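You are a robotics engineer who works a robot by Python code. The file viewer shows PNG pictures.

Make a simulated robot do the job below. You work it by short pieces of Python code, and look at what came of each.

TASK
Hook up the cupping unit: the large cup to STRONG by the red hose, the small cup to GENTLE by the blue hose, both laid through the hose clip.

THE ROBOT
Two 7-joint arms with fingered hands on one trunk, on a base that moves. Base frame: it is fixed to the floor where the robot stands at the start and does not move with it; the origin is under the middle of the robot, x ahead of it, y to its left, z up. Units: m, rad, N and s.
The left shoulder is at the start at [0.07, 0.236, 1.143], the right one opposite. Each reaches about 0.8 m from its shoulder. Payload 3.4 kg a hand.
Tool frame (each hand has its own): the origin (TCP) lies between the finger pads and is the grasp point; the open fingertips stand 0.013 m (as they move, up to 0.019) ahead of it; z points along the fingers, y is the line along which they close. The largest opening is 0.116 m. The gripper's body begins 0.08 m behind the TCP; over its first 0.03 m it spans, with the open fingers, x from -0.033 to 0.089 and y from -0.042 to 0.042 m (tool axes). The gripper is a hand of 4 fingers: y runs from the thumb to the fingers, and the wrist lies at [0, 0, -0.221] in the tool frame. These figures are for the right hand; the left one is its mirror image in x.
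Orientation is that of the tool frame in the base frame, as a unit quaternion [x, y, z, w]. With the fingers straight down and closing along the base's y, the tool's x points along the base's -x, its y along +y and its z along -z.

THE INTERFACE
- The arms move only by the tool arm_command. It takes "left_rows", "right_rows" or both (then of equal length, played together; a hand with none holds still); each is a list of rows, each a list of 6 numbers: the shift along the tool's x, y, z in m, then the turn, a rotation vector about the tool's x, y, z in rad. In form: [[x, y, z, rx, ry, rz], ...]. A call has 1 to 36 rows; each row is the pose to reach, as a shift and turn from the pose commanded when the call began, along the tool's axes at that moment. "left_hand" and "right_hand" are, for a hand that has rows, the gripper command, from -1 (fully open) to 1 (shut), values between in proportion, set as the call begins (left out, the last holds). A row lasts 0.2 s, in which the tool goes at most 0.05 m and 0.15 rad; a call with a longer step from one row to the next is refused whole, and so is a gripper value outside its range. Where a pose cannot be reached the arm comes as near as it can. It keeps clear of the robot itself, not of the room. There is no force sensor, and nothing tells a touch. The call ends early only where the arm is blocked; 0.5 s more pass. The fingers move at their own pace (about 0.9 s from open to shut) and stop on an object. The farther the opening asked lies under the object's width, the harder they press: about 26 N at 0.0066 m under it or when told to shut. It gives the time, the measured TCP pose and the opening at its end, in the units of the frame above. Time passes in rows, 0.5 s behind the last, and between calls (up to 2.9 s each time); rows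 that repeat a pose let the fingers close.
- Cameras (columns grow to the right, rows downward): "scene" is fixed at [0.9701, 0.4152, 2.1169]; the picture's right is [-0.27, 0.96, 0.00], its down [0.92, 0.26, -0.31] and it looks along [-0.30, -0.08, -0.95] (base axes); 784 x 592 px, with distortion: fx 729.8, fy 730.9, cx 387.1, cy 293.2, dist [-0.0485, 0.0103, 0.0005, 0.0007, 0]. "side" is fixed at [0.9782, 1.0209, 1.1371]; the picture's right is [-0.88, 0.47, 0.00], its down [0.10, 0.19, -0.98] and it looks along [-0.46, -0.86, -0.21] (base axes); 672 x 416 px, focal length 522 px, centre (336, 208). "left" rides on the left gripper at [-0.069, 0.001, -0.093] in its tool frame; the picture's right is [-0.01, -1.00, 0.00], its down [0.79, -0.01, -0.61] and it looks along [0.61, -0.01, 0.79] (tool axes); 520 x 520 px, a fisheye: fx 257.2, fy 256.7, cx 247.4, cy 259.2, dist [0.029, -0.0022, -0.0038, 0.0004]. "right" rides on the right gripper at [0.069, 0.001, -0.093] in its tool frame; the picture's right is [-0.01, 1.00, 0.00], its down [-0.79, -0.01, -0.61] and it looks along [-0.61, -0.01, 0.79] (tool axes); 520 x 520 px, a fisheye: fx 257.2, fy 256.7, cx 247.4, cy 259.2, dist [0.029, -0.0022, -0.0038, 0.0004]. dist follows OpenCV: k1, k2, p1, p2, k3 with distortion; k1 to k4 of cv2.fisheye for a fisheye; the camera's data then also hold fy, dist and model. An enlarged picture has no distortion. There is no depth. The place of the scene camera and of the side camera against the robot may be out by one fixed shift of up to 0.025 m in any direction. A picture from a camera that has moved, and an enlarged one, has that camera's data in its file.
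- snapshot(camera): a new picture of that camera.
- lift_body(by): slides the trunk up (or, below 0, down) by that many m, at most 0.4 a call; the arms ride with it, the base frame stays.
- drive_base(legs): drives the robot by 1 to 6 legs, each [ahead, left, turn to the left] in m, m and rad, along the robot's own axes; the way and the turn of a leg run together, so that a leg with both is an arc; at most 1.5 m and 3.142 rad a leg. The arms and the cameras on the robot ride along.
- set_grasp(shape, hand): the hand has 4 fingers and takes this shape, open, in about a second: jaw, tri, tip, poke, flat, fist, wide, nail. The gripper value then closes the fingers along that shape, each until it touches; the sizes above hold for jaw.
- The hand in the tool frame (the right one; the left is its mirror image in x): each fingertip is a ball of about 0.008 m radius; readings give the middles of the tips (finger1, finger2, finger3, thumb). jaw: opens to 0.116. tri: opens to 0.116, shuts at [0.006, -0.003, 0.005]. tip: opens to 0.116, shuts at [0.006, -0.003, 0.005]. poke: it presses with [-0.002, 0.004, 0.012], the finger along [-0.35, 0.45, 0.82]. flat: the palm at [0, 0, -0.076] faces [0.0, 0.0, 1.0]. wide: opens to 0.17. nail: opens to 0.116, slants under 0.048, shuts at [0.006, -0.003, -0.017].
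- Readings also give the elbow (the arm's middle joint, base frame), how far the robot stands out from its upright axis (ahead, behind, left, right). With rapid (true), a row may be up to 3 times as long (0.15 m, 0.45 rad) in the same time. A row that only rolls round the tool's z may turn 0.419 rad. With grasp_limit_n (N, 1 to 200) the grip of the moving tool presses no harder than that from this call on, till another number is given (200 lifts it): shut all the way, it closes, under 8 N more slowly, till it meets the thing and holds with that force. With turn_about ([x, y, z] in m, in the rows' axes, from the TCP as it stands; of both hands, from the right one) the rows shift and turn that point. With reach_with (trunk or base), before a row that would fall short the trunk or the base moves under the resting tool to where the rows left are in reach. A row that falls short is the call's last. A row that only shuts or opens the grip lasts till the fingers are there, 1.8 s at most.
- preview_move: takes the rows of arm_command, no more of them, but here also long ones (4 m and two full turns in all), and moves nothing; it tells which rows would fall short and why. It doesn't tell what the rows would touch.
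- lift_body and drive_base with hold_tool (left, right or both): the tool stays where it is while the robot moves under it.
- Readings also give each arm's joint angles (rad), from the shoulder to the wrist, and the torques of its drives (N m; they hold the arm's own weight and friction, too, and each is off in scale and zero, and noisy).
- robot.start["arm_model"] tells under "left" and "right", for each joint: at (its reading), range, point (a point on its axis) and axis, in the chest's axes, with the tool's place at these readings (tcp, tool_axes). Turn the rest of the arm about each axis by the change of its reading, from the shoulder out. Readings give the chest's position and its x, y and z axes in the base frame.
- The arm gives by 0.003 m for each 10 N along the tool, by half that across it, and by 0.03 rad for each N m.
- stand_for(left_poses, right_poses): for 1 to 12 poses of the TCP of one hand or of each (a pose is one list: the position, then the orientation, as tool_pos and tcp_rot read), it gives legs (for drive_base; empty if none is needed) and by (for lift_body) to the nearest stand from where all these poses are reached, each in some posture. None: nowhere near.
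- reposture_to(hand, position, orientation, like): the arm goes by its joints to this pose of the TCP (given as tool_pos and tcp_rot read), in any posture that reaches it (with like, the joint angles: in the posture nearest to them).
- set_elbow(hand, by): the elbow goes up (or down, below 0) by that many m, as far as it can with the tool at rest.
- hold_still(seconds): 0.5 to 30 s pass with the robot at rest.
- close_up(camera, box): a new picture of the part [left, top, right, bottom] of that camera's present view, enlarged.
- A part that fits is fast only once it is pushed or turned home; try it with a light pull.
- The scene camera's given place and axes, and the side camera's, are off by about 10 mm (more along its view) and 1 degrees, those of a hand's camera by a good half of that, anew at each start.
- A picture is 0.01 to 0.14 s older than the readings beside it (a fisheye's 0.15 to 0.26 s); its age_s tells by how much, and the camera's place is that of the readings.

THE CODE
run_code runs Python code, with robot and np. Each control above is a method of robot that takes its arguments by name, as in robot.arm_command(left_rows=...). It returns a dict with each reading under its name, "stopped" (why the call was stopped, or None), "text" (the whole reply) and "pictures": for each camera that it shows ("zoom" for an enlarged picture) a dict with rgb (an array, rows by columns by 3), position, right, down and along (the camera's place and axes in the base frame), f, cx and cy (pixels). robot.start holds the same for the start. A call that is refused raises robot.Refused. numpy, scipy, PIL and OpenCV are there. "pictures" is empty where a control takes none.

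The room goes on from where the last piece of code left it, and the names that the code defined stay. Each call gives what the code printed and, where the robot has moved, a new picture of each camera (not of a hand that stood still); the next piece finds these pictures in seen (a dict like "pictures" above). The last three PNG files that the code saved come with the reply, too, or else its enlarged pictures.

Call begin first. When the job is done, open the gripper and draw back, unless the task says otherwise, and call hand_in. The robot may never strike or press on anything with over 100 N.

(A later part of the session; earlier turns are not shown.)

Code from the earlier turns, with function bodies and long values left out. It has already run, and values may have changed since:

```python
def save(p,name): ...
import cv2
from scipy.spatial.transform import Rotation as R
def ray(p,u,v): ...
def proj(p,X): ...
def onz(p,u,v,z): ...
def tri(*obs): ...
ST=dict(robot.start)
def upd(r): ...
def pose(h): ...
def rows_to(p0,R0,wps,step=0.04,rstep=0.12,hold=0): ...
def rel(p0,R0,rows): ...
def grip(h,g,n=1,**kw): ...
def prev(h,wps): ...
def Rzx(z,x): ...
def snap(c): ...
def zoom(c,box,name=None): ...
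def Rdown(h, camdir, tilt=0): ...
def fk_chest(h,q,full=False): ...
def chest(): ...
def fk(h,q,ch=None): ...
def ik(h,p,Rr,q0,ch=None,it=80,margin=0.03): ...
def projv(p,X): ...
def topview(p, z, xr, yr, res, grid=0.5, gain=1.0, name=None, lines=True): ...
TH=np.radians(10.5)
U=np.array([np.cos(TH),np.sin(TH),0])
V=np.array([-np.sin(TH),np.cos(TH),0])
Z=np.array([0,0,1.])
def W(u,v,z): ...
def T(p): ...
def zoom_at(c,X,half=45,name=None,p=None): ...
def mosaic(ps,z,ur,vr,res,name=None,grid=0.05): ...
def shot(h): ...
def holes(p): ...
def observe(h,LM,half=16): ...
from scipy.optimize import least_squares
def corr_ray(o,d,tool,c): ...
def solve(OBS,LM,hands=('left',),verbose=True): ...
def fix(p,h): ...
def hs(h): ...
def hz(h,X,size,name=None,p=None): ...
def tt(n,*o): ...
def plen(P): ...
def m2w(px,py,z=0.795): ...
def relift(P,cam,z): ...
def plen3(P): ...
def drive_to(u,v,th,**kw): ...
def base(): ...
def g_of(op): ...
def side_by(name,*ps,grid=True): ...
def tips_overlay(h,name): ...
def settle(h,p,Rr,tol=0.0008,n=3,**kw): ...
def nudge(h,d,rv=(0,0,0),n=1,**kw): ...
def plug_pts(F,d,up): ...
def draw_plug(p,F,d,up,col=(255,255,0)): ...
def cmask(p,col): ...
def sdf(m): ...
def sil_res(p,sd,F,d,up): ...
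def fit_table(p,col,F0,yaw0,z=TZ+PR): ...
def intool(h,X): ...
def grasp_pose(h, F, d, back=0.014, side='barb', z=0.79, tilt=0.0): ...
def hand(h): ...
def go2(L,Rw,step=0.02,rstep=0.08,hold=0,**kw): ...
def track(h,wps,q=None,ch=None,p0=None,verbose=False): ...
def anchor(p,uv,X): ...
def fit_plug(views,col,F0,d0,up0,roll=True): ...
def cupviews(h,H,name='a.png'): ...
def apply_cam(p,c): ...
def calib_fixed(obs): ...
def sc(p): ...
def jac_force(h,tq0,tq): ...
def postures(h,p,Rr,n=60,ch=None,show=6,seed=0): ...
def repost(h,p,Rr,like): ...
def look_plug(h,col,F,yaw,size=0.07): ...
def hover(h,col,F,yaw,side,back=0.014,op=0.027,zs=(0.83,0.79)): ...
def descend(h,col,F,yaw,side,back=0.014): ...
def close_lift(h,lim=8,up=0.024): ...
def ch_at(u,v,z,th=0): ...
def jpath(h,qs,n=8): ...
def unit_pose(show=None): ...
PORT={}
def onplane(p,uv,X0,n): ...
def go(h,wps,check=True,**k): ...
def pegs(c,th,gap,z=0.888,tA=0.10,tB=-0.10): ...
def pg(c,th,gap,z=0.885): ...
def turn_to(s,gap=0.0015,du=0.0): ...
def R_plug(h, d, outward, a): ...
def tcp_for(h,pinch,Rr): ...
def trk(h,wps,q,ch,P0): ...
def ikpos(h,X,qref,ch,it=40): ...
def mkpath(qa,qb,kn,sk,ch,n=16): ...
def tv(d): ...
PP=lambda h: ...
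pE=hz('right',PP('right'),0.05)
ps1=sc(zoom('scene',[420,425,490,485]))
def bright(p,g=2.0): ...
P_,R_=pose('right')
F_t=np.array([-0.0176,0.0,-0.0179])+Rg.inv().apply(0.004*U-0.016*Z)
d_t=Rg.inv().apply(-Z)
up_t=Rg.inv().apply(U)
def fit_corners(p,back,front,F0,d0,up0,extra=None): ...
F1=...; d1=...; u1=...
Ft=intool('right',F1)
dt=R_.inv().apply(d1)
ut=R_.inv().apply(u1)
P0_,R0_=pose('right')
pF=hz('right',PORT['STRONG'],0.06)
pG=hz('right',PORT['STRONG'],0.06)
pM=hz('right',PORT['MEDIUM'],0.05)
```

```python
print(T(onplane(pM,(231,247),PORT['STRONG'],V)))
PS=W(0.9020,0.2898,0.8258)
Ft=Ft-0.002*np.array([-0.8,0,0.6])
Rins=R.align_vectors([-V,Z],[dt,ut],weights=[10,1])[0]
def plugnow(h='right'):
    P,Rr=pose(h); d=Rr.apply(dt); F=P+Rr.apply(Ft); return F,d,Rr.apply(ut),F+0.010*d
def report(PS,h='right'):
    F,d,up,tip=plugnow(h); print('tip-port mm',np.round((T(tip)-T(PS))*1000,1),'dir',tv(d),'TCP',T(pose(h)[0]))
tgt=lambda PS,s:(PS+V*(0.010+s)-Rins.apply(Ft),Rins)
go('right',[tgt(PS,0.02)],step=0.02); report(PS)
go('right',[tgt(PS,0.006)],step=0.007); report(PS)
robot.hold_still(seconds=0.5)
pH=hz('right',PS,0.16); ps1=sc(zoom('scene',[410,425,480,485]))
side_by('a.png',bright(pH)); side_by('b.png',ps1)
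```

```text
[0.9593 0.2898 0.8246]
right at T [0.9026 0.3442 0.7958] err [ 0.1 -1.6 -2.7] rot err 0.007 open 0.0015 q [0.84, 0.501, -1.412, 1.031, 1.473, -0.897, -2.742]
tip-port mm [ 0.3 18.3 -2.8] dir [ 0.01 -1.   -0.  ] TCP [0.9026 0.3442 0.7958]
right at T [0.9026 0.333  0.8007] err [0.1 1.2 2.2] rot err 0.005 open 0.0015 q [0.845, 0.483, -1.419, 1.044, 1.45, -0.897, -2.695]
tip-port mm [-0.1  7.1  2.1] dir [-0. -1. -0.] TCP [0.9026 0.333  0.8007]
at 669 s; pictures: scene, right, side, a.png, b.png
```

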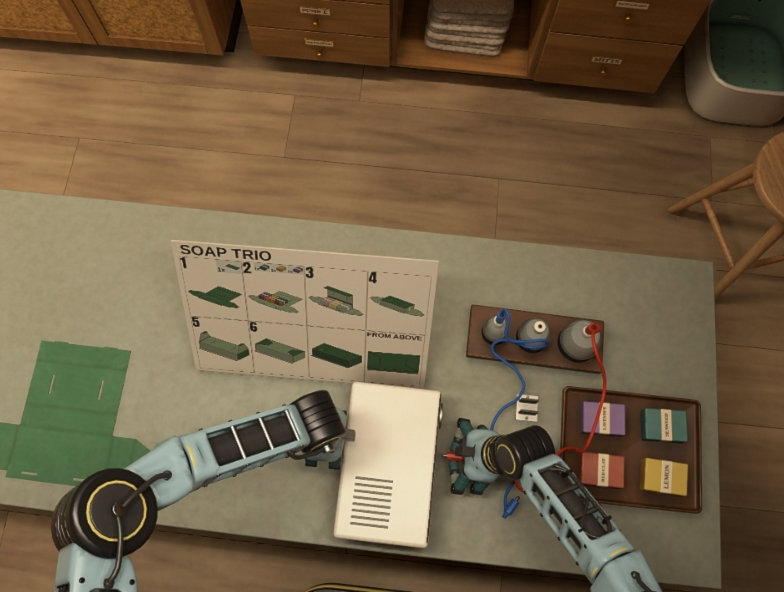

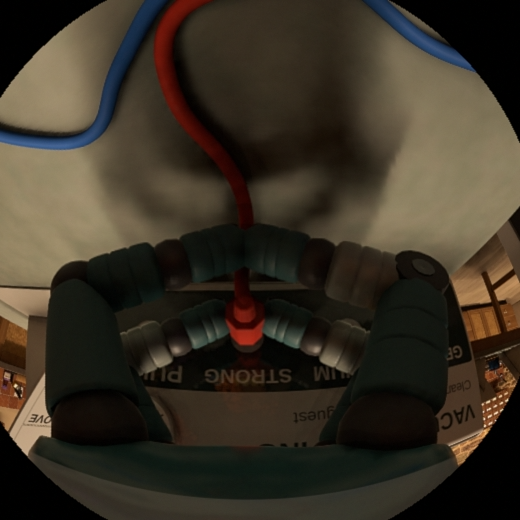

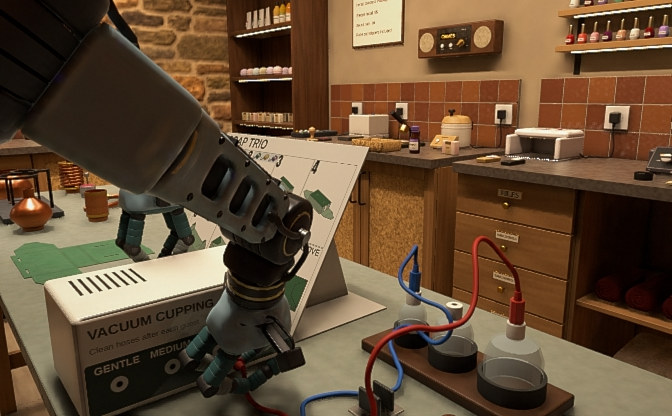

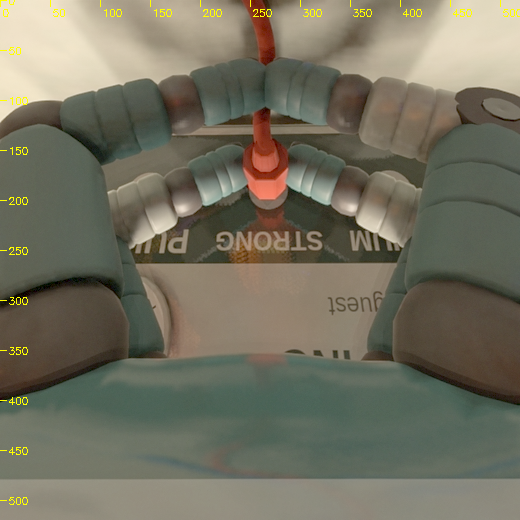

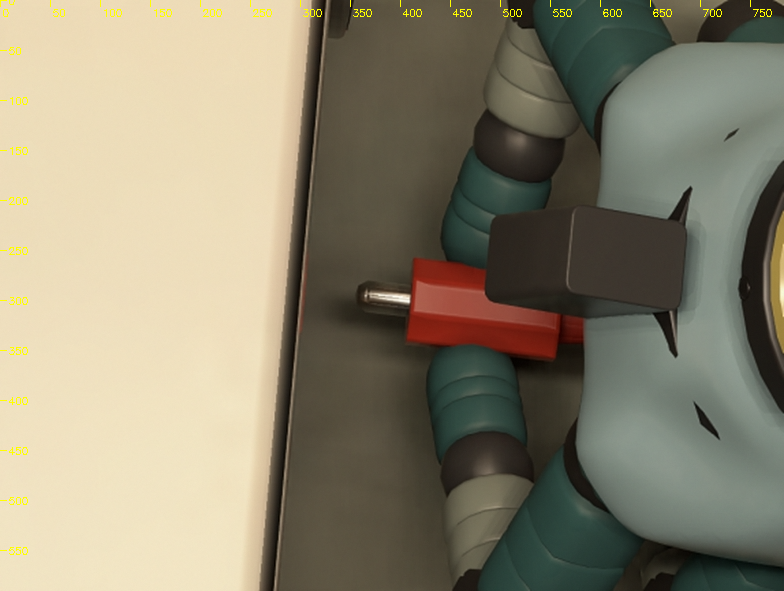

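```python
def ringview(PS,h='right',name='a.png',size=0.05,n=V):
    p=hz(h,PS,size); F,d,up,tip=plugnow(h); q=draw_plug(bright(p),F,d,up); im=q['rgb']; e=np.cross(Z,n)
    for r_,c in ((0.00875,(0,255,255)),(0.003,(255,0,255))):
        pts=np.array([proj(p,PS+r_*(np.cos(a)*e+np.sin(a)*Z)) for a in np.linspace(0,2*np.pi,40)])
        cv2.polylines(im,[np.round(pts*16).astype('i4')],True,c,1,cv2.LINE_AA,4)
    side_by(name,bright(p),q); return p
tq0=np.array(ST['right_joint torques'])
nudge('right',-0.005*V-0.002*Z,n=2); report(PS)
upd(robot.hold_still(seconds=0.5)); report(PS)
pH=ringview(PS); ps1=sc(zoom('scene',[410,425,480,485])); side_by('b.png',ps1)
print(jac_force('right',tq0,ST['right_joint torques']))
```

```text
tip-port mm [-0.8  0.2  0.8] dir [-0. -1. -0.] TCP [0.9019 0.326  0.7993]
tip-port mm [-0.9  0.1  0.9] dir [-0. -1. -0.] TCP [0.9019 0.3259 0.7994]
[-0.3896 -0.6551 -1.0989]
at 671 s; pictures: scene, right, side, a.png, b.png
```

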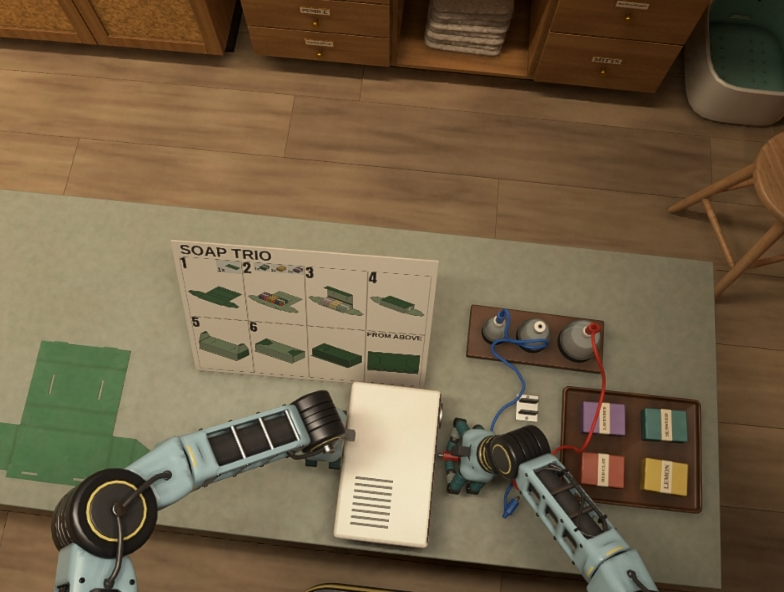

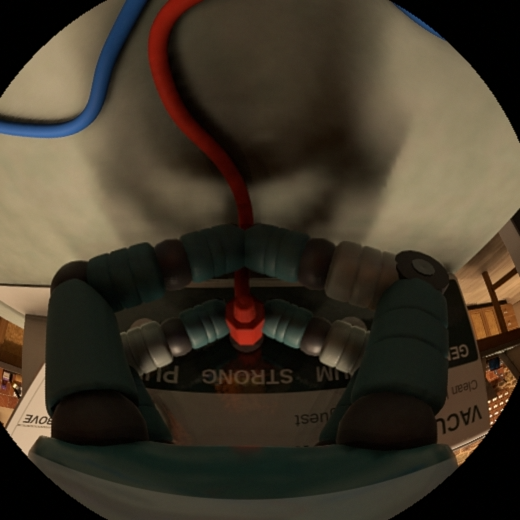

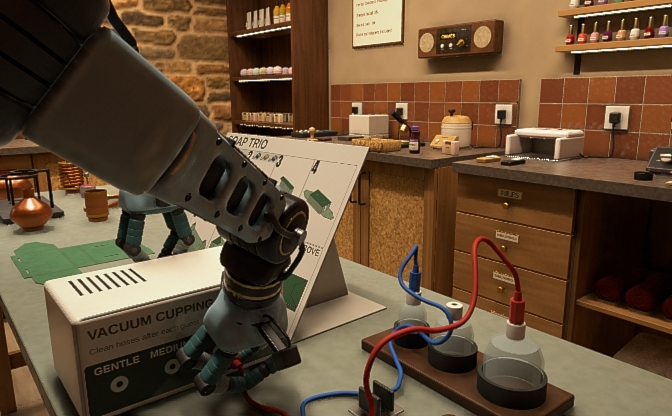

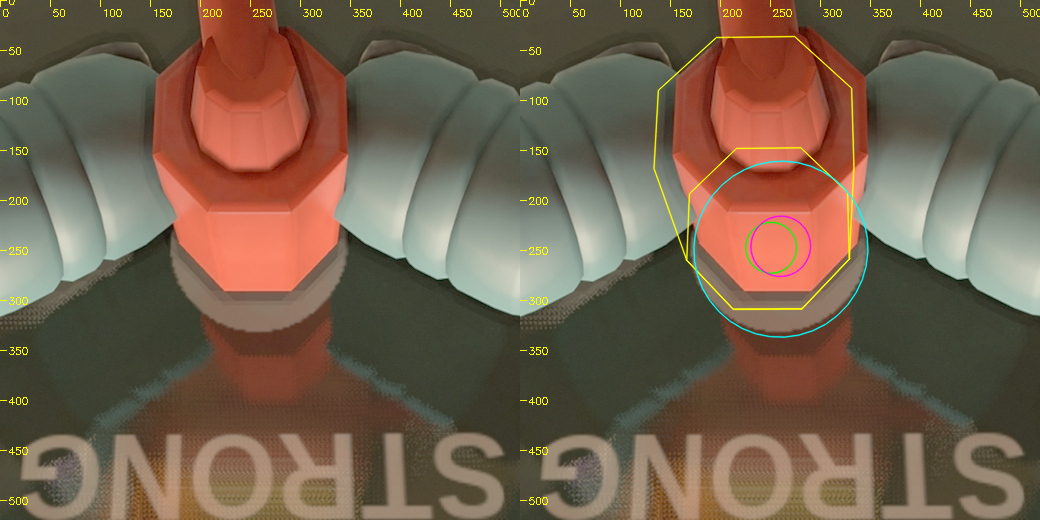

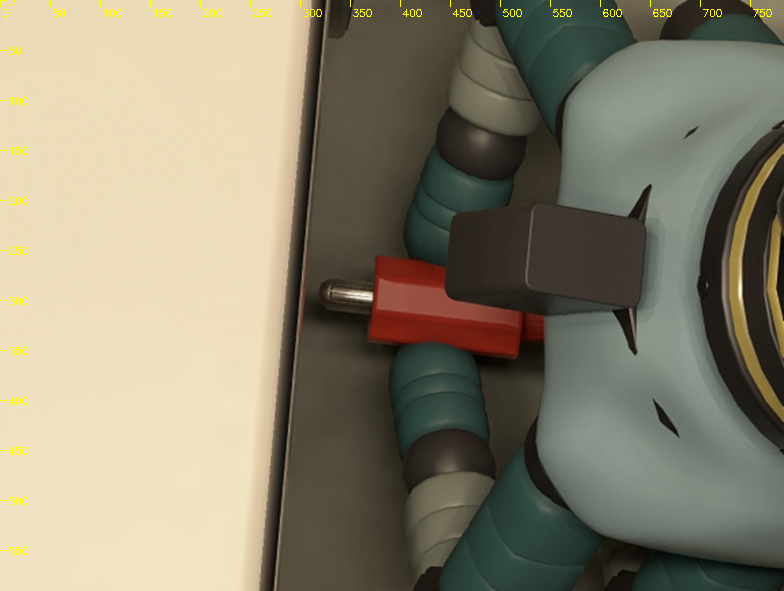

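```python
tq0=np.array(ST['right_joint torques']); tqL=np.array(ST['left_joint torques'])
grip('right',1.0,1,grasp_limit_n=14)
ims=[]
for i in range(3):
    nudge('right',-0.003*V,n=1); report(PS); print('  F',np.round(jac_force('right',tq0,ST['right_joint torques']),1),'L',np.round(jac_force('left',tqL,ST['left_joint torques']),1),T(pose('left')[0]))
    ims.append(sc(zoom('scene',[420,435,470,475])))
for p in ims: p['rgb']=cv2.resize(np.asarray(p['rgb']).astype('uint8'),None,fx=0.66,fy=0.66)
side_by('b.png',*ims); pH=ringview(PS)
```

```text
tip-port mm [ 0.5 -3.1 -0.3] dir [-0. -1. -0.] TCP [0.9032 0.3227 0.7982]
  F [-0.4 -0.8 -1. ] L [-0.1 -0.1 -0.1] [0.9053 0.1087 0.8852]
tip-port mm [ 0.5 -5.3 -0.8] dir [-0. -1. -0.] TCP [0.9033 0.3205 0.7977]
  F [ 1.6 -0.9 -0.2] L [-0.3  0.2 -0.1] [0.9051 0.1089 0.8852]
tip-port mm [ 0.7 -8.1  0.1] dir [-0.01 -1.   -0.  ] TCP [0.9035 0.3177 0.7986]
  F [ 0.9 -3.  -0.1] L [-0.1 -0.  -0.4] [0.9052 0.1092 0.8852]
at 674 s; pictures: scene, right, side, b.png, a.png
```

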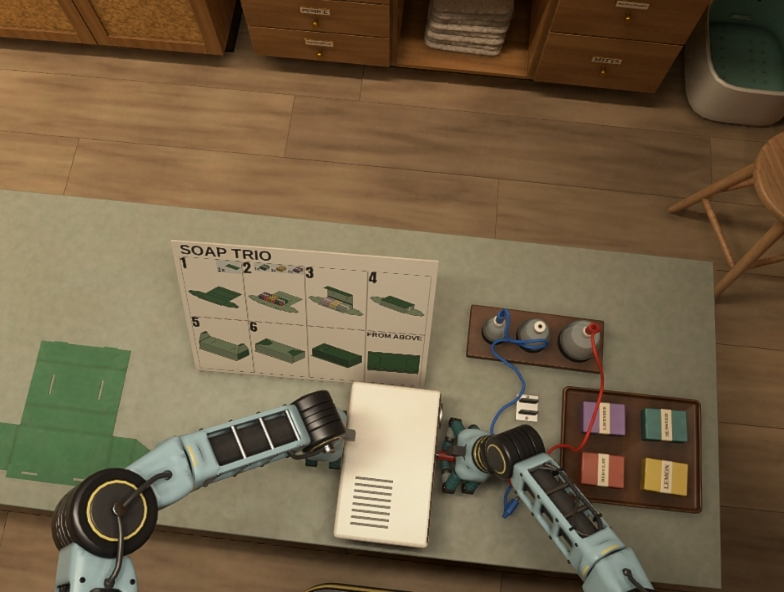

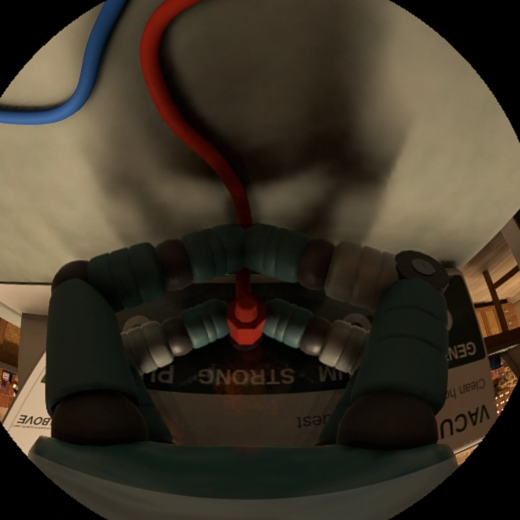

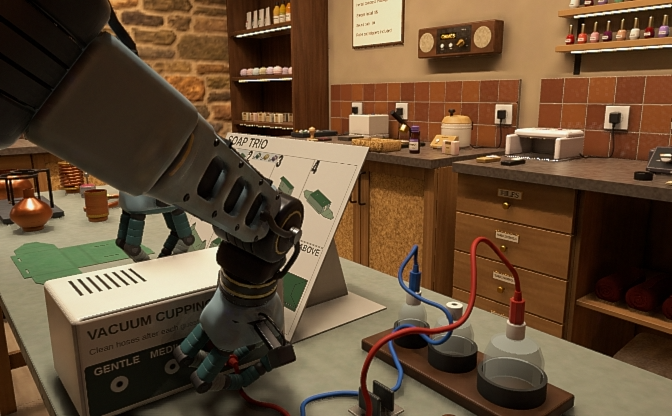

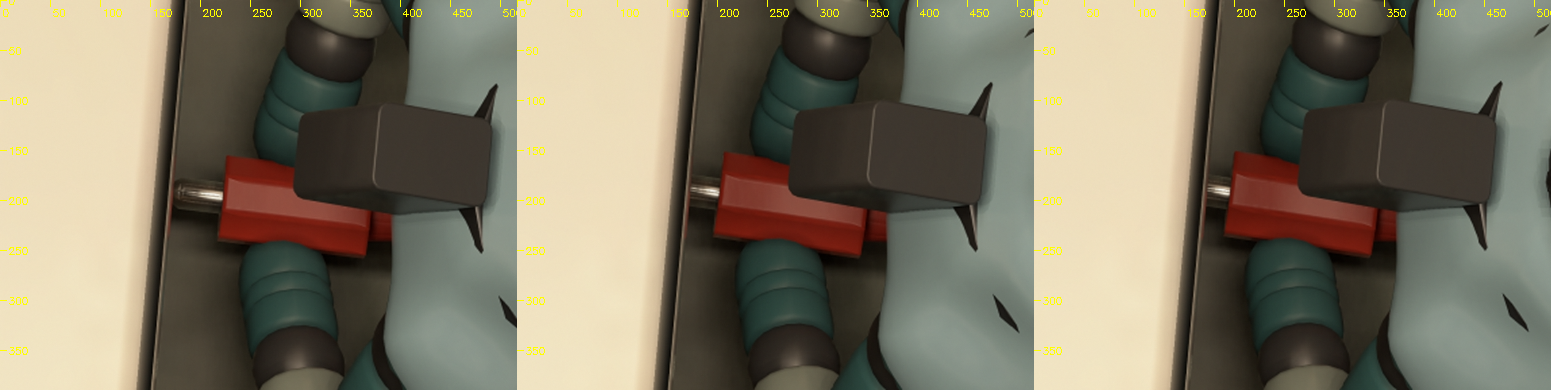

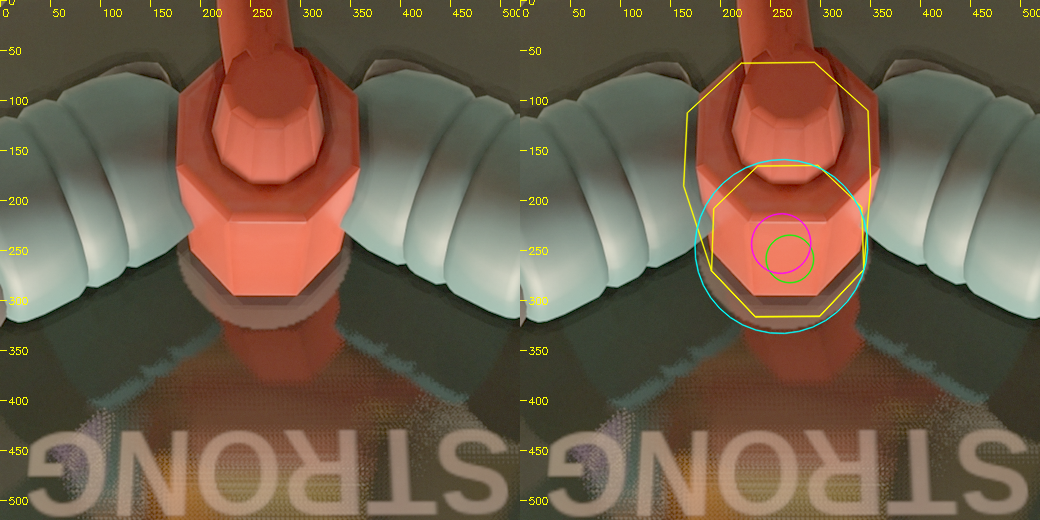

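```python
def push(PS,n,step=0.002,box=[420,435,470,475],fmax=19):
    ims=[]
    for i in range(n):
        nudge('right',-step*V,n=1); report(PS); F=jac_force('right',tq0,ST['right_joint torques']); print('  F',np.round(F,1),'L',np.round(jac_force('left',tqL,ST['left_joint torques']),1),T(pose('left')[0]))
        ims.append(sc(zoom('scene',box)))
        if -F[1]>fmax: break
    for p in ims: p['rgb']=cv2.resize(np.asarray(p['rgb']).astype('uint8'),None,fx=0.66,fy=0.66)
    side_by('b.png',*ims[-3:]); ringview(PS)
push(PS,3)
```

```text
tip-port mm [ 1.2 -9.4 -2.7] dir [-0. -1.  0.] TCP [0.904  0.3164 0.7958]
  F [ 0.7 -4.4 -1.8] L [-0.6  0.5 -1.4] [0.9053 0.1095 0.8853]
tip-port mm [ 0.5 -9.4 -0.2] dir [-0. -1.  0.] TCP [0.9033 0.3164 0.7983]
  F [-0.5 -6.   0.8] L [-0.3  0.1 -0.4] [0.9053 0.1097 0.8853]
tip-port mm [ -0.4 -12.1  -0.2] dir [-0. -1.  0.] TCP [0.9024 0.3137 0.7983]
  F [ 0.3 -8.7 -0.1] L [-0.3  0.2  0.9] [0.9047 0.1101 0.8842]
at 676 s; pictures: scene, right, side, b.png, a.png
```

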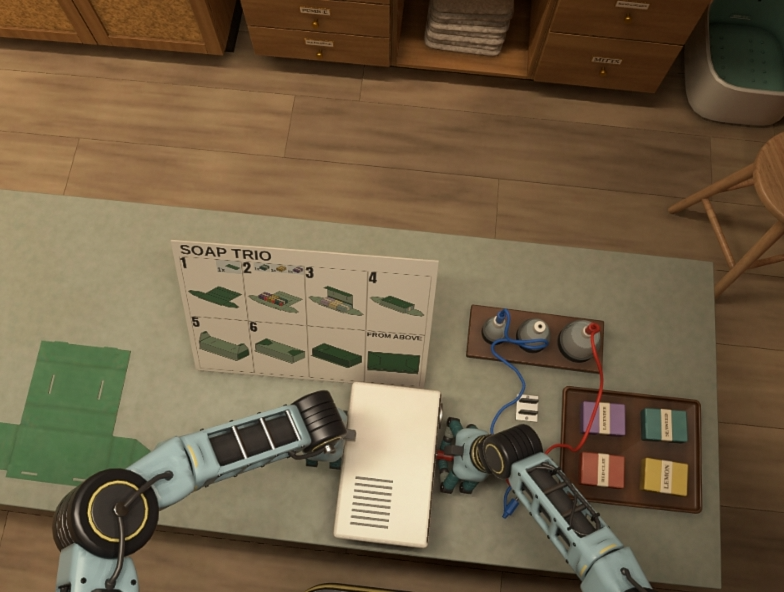

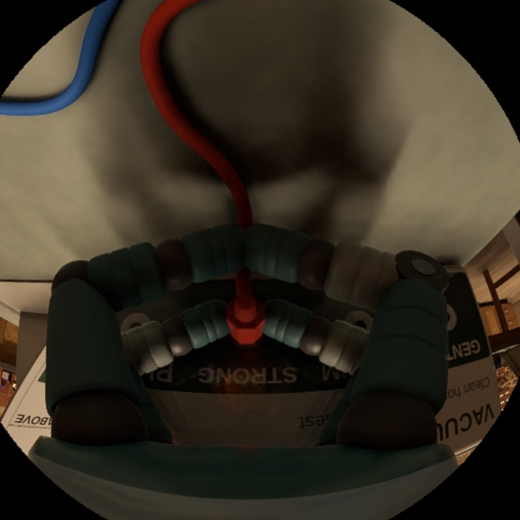

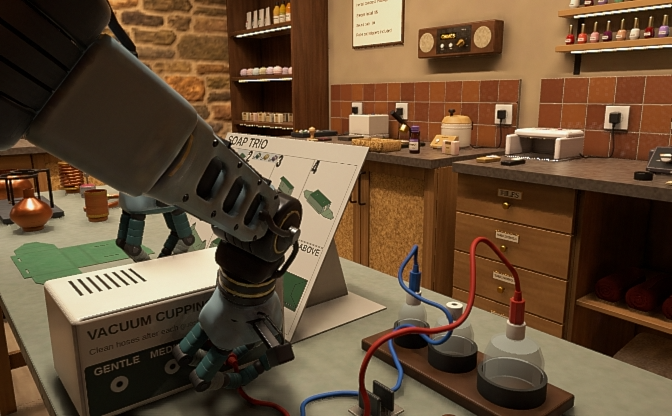

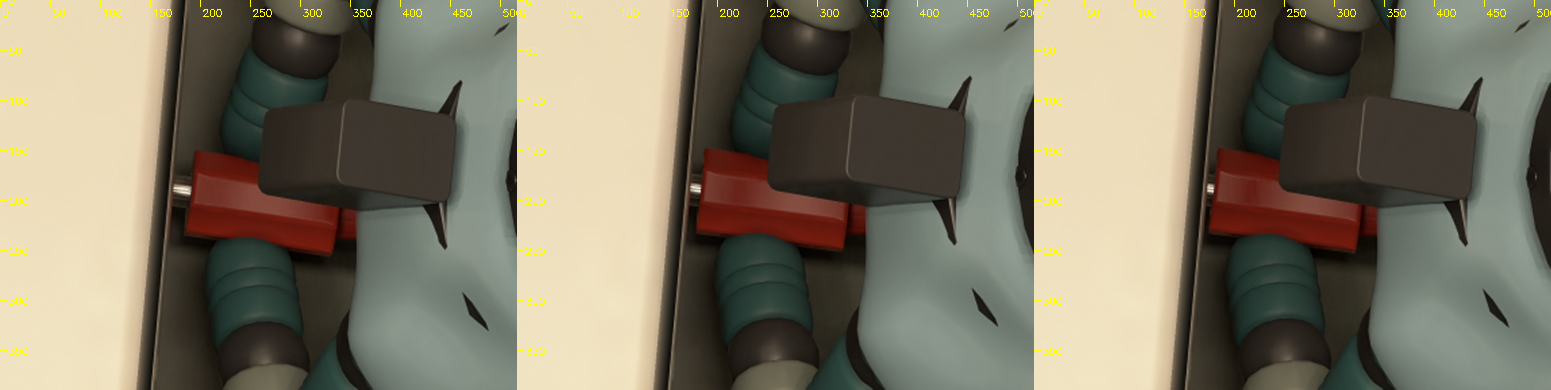

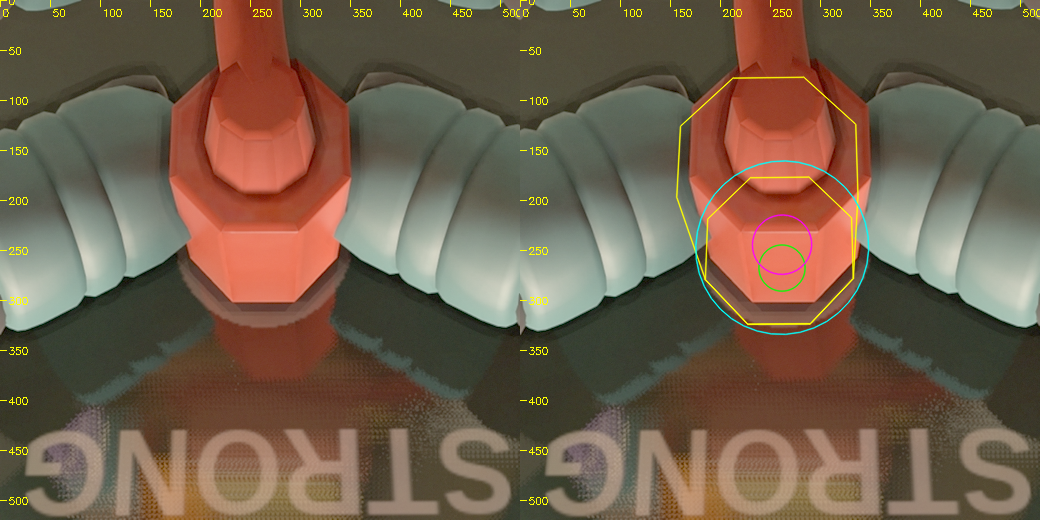

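```python
push(PS,4,fmax=16)
```

```text
tip-port mm [ -0.3 -10.   -1.8] dir [-0. -1.  0.] TCP [0.9025 0.3157 0.7966]
  F [-0.3 -9.7  0.3] L [-0.6  1.  -0.2] [0.9047 0.1102 0.8843]
tip-port mm [ -0.7 -14.8  -0.1] dir [-0. -1.  0.] TCP [0.9021 0.311  0.7984]
  F [-0.5 -9.2  1.8] L [-0.2  0.4  2. ] [0.9047 0.1099 0.8841]
tip-port mm [  0.1 -16.4  -1.8] dir [-0. -1.  0.] TCP [0.9028 0.3094 0.7967]
  F [-1.3 -9.7 -0.5] L [ 0.1  0.6 -1. ] [0.9047 0.1101 0.8845]
tip-port mm [  1.3 -18.1  -1.1] dir [-0. -1.  0.] TCP [0.904  0.3076 0.7973]
  F [  1.  -13.8  -0. ] L [-0.2  1.2  0.3] [0.9047 0.1104 0.8843]
at 678 s; pictures: scene, right, side, b.png, a.png
```

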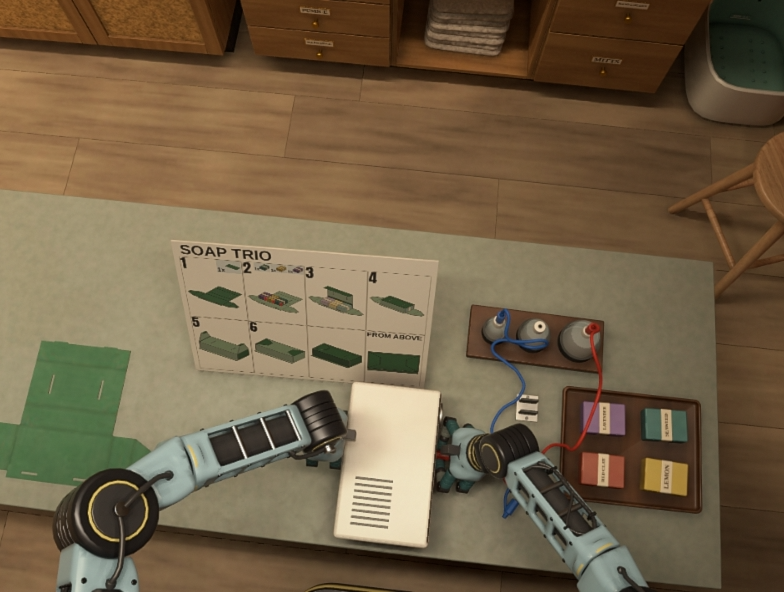

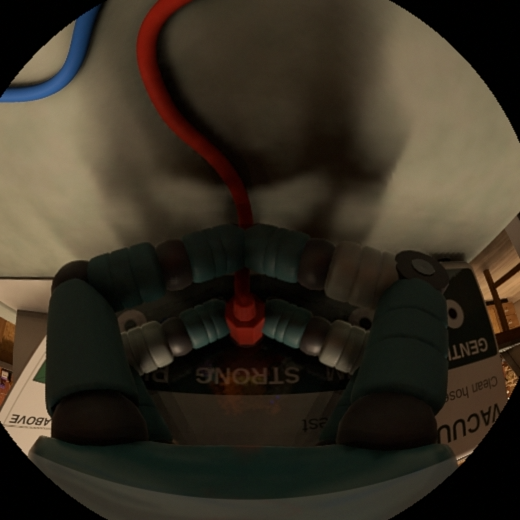

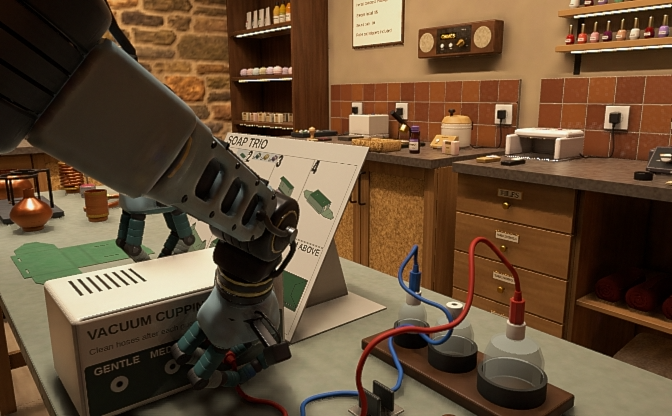

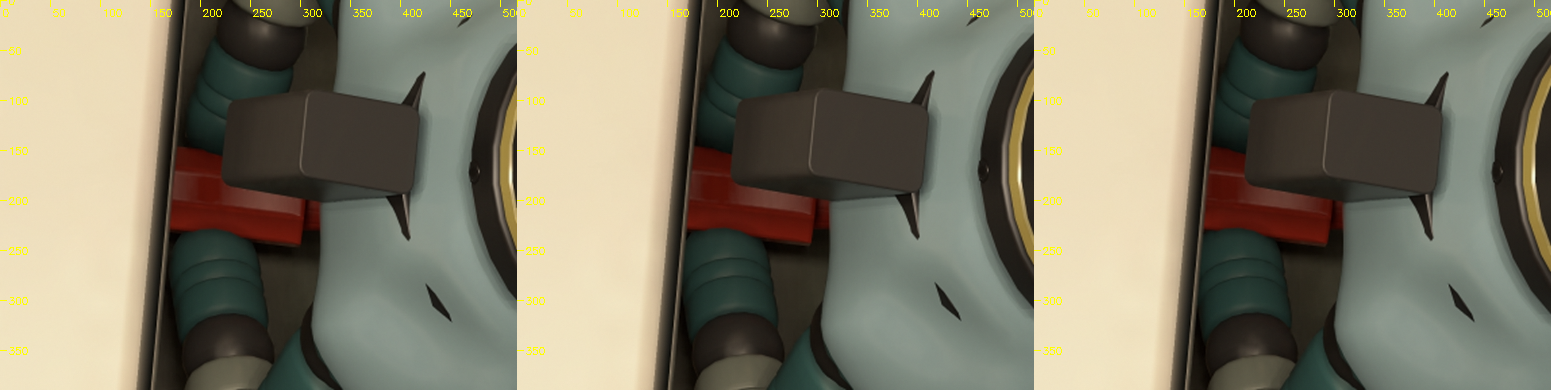

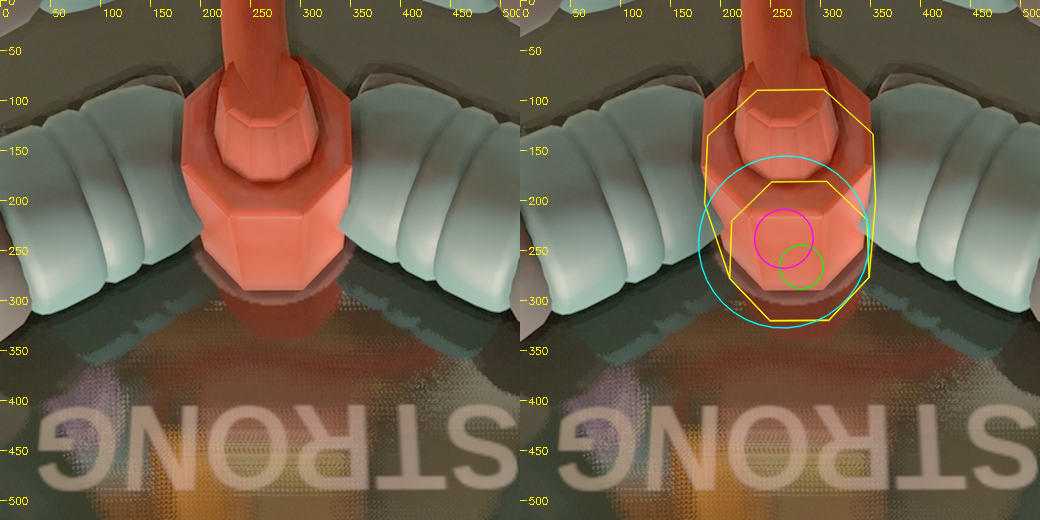

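```python
box=[420,435,470,475]
def sm(p,f=0.66):
    p=dict(p); p['rgb']=cv2.resize(np.asarray(p['rgb']).astype('uint8'),None,fx=f,fy=f); return p
ims=[]
def st(lbl):
    F=jac_force('right',tq0,ST['right_joint torques']); print(lbl,'TCP',T(pose('right')[0]),'F',np.round(F,1),'L',np.round(jac_force('left',tqL,ST['left_joint torques']),1)); return F
nudge('right',-0.002*V); st('push'); ims.append(sm(sc(zoom('scene',box))))
for i in range(6):
    nudge('right',0.002*V); F=st('back')
    if F[1]>-1: break
ims.append(sm(sc(zoom('scene',box))))
for i in range(4):
    nudge('right',0.0012*V); F=st('pull')
    if F[1]>2.5: break
ims.append(sm(sc(zoom('scene',box))))
side_by('b.png',*ims); ringview(PS); hand('right')
```

```text
push TCP [0.9041 0.3074 0.7973] F [  1.8 -15.9   2. ] L [-0.5  1.3  1.2]
back TCP [0.9041 0.3075 0.7974] F [  2.4 -14.6   2.5] L [-0.3  1.3  1.1]
back TCP [0.904  0.3078 0.7974] F [  2.1 -10.6   2.5] L [-0.5  1.2 -0.3]
back TCP [0.9029 0.3099 0.7973] F [ 1.7 -6.2  2.6] L [-0.5  0.3 -1. ]
back TCP [0.9031 0.3103 0.7976] F [ 2.3 -2.4  1.4] L [ 0.3 -0.1  1. ]
back TCP [0.9027 0.3105 0.7969] F [ 1.5 -1.8  2.9] L [-0.2 -0.2  0.1]
back TCP [0.9026 0.311  0.7999] F [1.6 1.5 2.6] L [ 0.1 -0.6  1.5]
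pull TCP [0.9025 0.3111 0.7999] F [0.5 1.7 0.7] L [-0.2  0.3 -0.8]
pull TCP [0.9025 0.3113 0.7998] F [1.5 5.  0.8] L [-0.2  0.1  0.3]
right T [0.9025 0.3113 0.7998] open 0.0007 tips [[18.6, 6.5, -19.5], [-19.7, 12.2, -18.1], [-18.4, -12.2, -17.3], [19.0, -5.4, -19.3]] tq [11.95, 4.04, 3.89, 0.08, -0.39, -0.57, -0.13]
at 682 s; pictures: scene, side, b.png, a.png
```

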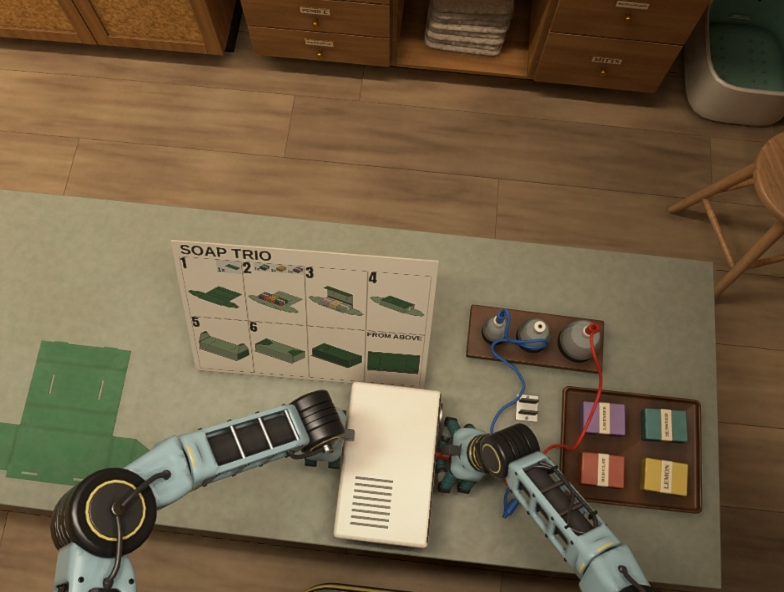

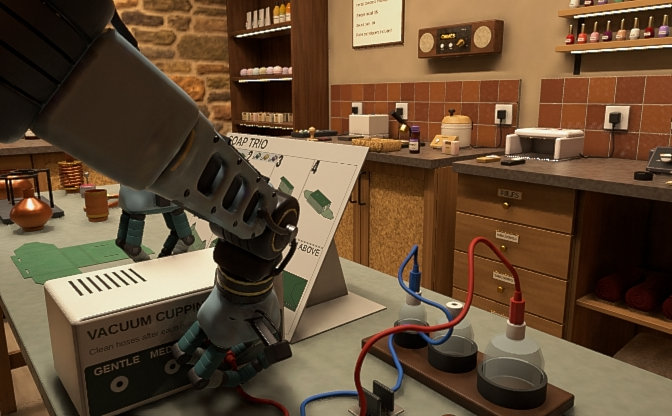

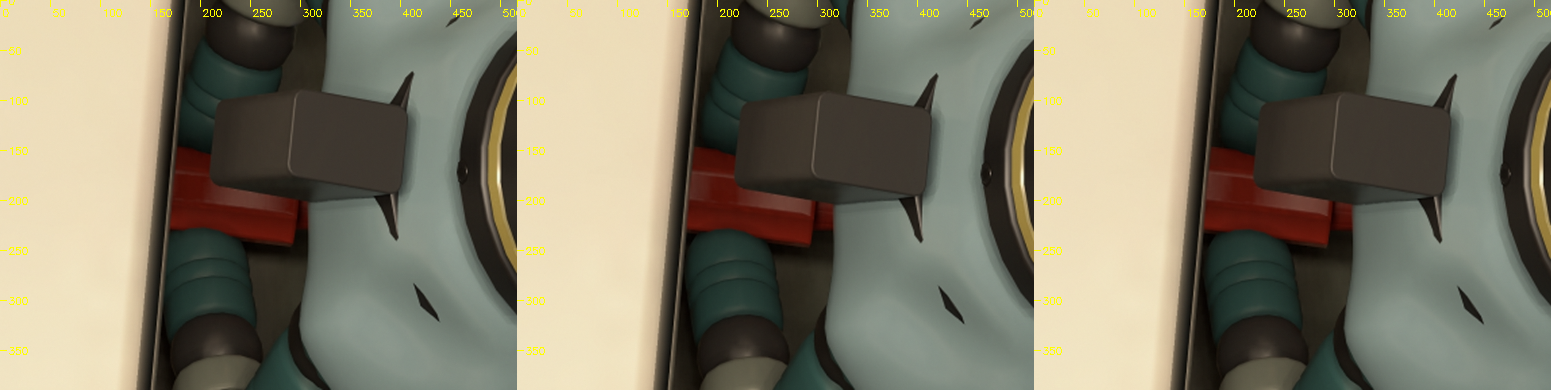

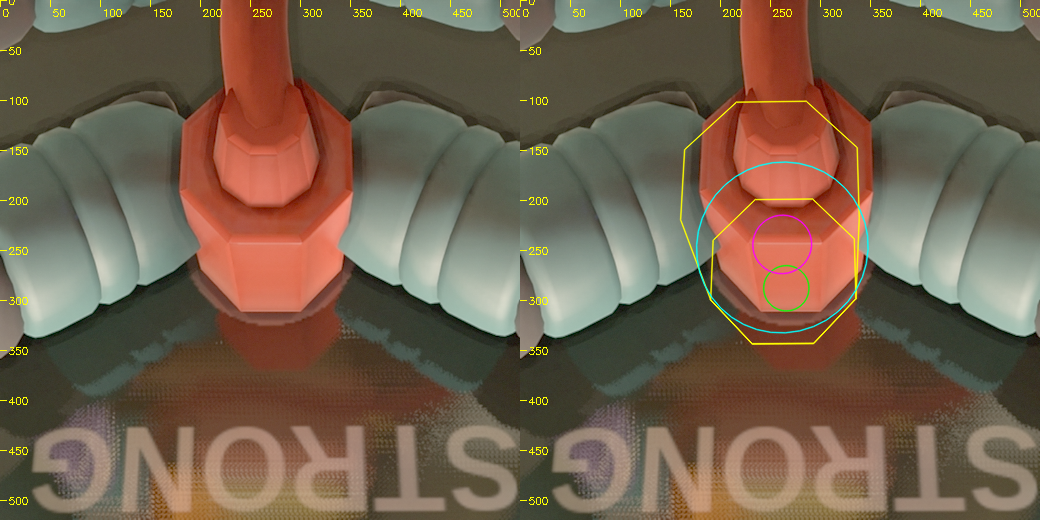

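```python
nudge('right',-0.002*V)
grip('right',g_of(0.036),4); hand('right')
P_,R_=pose('right')
go('right',[(P_+0.008*V+0.02*Z,R_),(P_+0.015*V+0.07*Z,R_),(W(0.97,0.36,0.90),R.from_rotvec(-0.0*U)*R_)],step=0.02)
pI=hz('right',PS+0.01*V,0.07)
side_by('a.png',bright(pI,1.5),sm(sc(zoom('scene',box))))
side_by('b.png',zoom('side',[150,330,270,410]))
```

```text
right T [0.9031 0.311  0.7978] open 0.0344 tips [[19.3, 25.2, -17.1], [-19.2, 24.8, -16.7], [-19.3, -25.1, -17.4], [19.3, -25.0, -16.5]] tq [12.82, 0.47, 4.52, 1.69, 0.23, 0.13, -0.1]
right at T [0.971  0.3632 0.8989] err [ 1.   3.2 -1.1] rot err 0.005 open 0.0344 q [0.911, 0.922, -1.442, 1.747, 1.358, -0.979, -2.361]
at 687 s; pictures: scene, right, side, a.png, b.png
```

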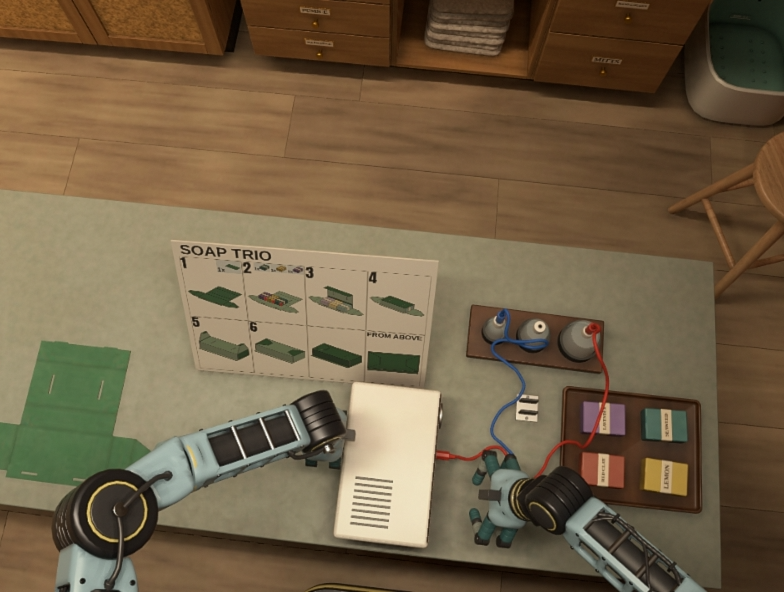

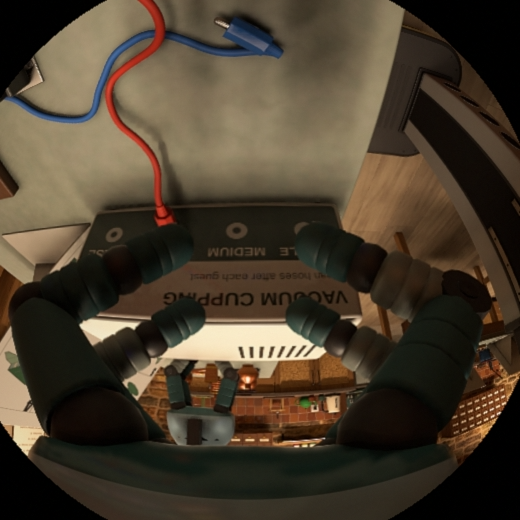

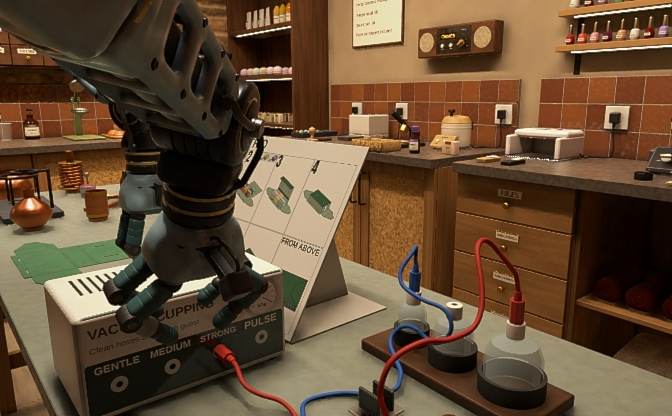

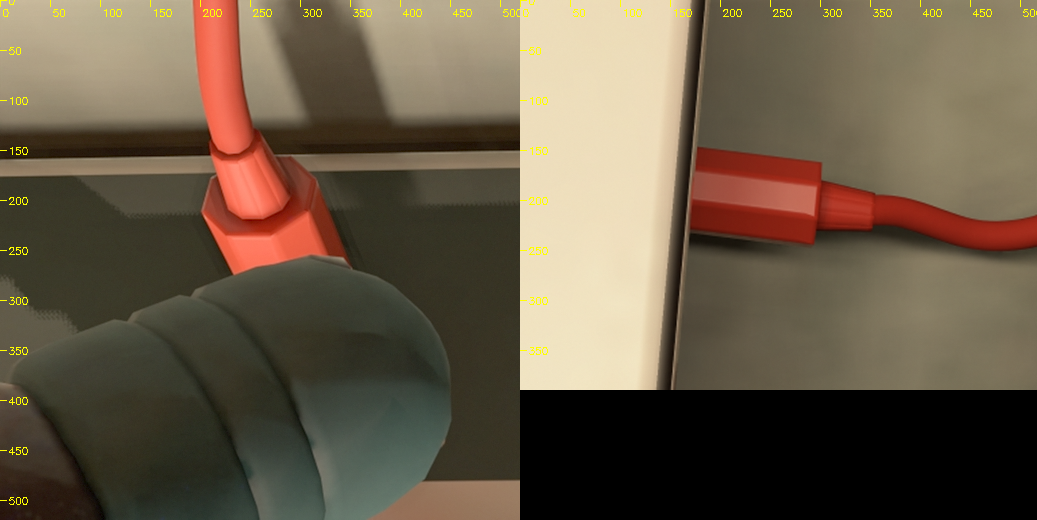

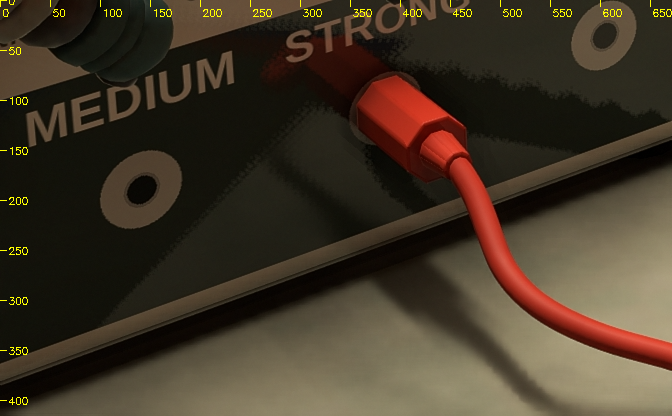

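```python
pJ=hz('right',W(0.97,0.42,0.7875),0.14)
side_by('a.png',bright(pJ,1.3))
for uv in ((200,200),(320,280)): print(T(onz(pJ,*uv,0.7875)))
```

```text
[0.9488 0.4296 0.7875]
[0.989  0.408  0.7875]
at 687 s; pictures: a.png
```

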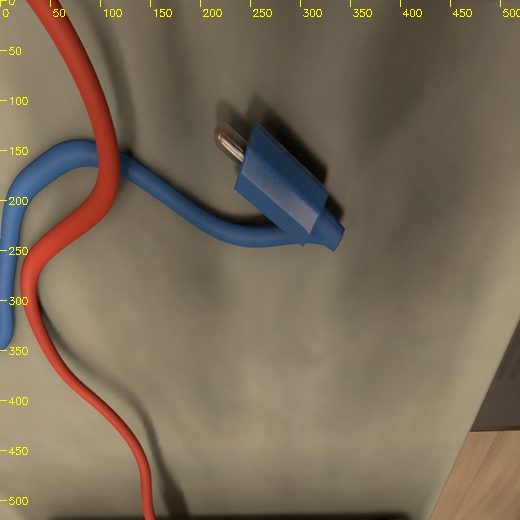

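```python
Fb0=onz(pJ,248,155,0.7875); Bb=onz(pJ,312,215,0.7875); yaw0=np.arctan2(*(Fb0-Bb)[[1,0]])
Fb,db,yb=fit_table(pJ,'blue',Fb0,yaw0); print(T(Fb0),yaw0-TH)
side_by('a.png',draw_plug(bright(pJ,1.3),Fb,db,Z))
for uv in ((300,237),(250,236),(200,215),(150,180),(110,155)): print(T(onz(pJ,*uv,0.783)))
pb,Rb=grasp_pose('right',Fb,db,0.012,'hose',0.86)
P_,R_=pose('right')
for sgn in (1,-1):
    tot=((yb-(TH-np.pi/2))%(2*np.pi)) if sgn>0 else -((TH-np.pi/2-yb)%(2*np.pi))
    w=[(P_+(pb-P_)*s,Rdown('right',TH-np.pi/2+tot*s,0)) for s in (0.25,0.5,0.75,1)]
    print(sgn,round(tot,2)); track('right',w)
```

```text
blue F [0.9641 0.4382 0.7875] yawT 2.549 med res 0.41
[0.9654 0.4382 0.7875] 2.552448510264812
[0.9815 0.4188 0.783 ]
[0.9639 0.4197 0.783 ]
[0.9473 0.4254 0.783 ]
[0.9329 0.4338 0.783 ]
[0.9222 0.4392 0.783 ]
1 4.12
[ 2.68 -0.37 -2.54  2.32 -0.07 -0.09 -2.97] worst 0.3161 maxstep 0.36 min|q6| 0.05 elbow [1.2  0.33 1.54] wrist [1.12 0.27 1.25]
-1 -2.16
[ 0.73  0.84 -1.31  1.73  0.97 -1.29 -0.08] worst 0.0001 maxstep 0.12 min|q6| 1.01 elbow [1.19 0.63 1.18] wrist [0.99 0.42 1.08]
at 687 s; pictures: a.png
```

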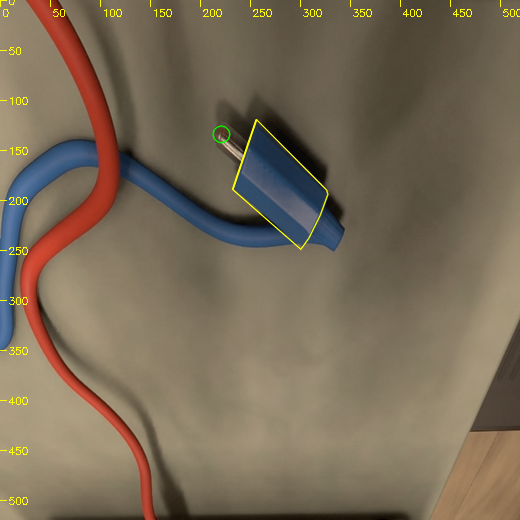

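```python
tot=-((TH-np.pi/2-yb)%(2*np.pi)); pb[2]=0.87
w=[(P_+(pb-P_)*s,Rdown('right',TH-np.pi/2+tot*s,0)) for s in (0.25,0.5,0.75,1)]
go('right',w,grip=g_of(0.027))
Fb,db,yb=hover('right','blue',Fb,yb,'hose',back=0.011,zs=(0.83,0.795))
```

```text
right at T [0.9892 0.4193 0.8712] err [-0.6 -1.7  1.2] rot err 0.004 open 0.0271 q [0.763, 0.871, -1.316, 1.772, 0.993, -1.306, -0.068]
right at T [0.9892 0.421  0.8307] err [ 0.2 -0.5  0.7] rot err 0.006 open 0.0271 q [0.716, 0.81, -1.342, 1.648, 0.941, -1.223, -0.098]
blue F [0.9613 0.4374 0.7875] yawT 2.477 med res 0.67
in tool [-0.032   0.0021  0.0433]
right at T [0.9858 0.4204 0.7956] err [0.9 1.5 0.6] rot err 0.009 open 0.0271 q [0.674, 0.738, -1.342, 1.506, 0.927, -1.147, -0.082]
blue F [0.9616 0.4374 0.7875] yawT 2.524 med res 0.51
in tool [-0.0296  0.0014  0.0079]
at 694 s; pictures: scene, right, side, a.png
```

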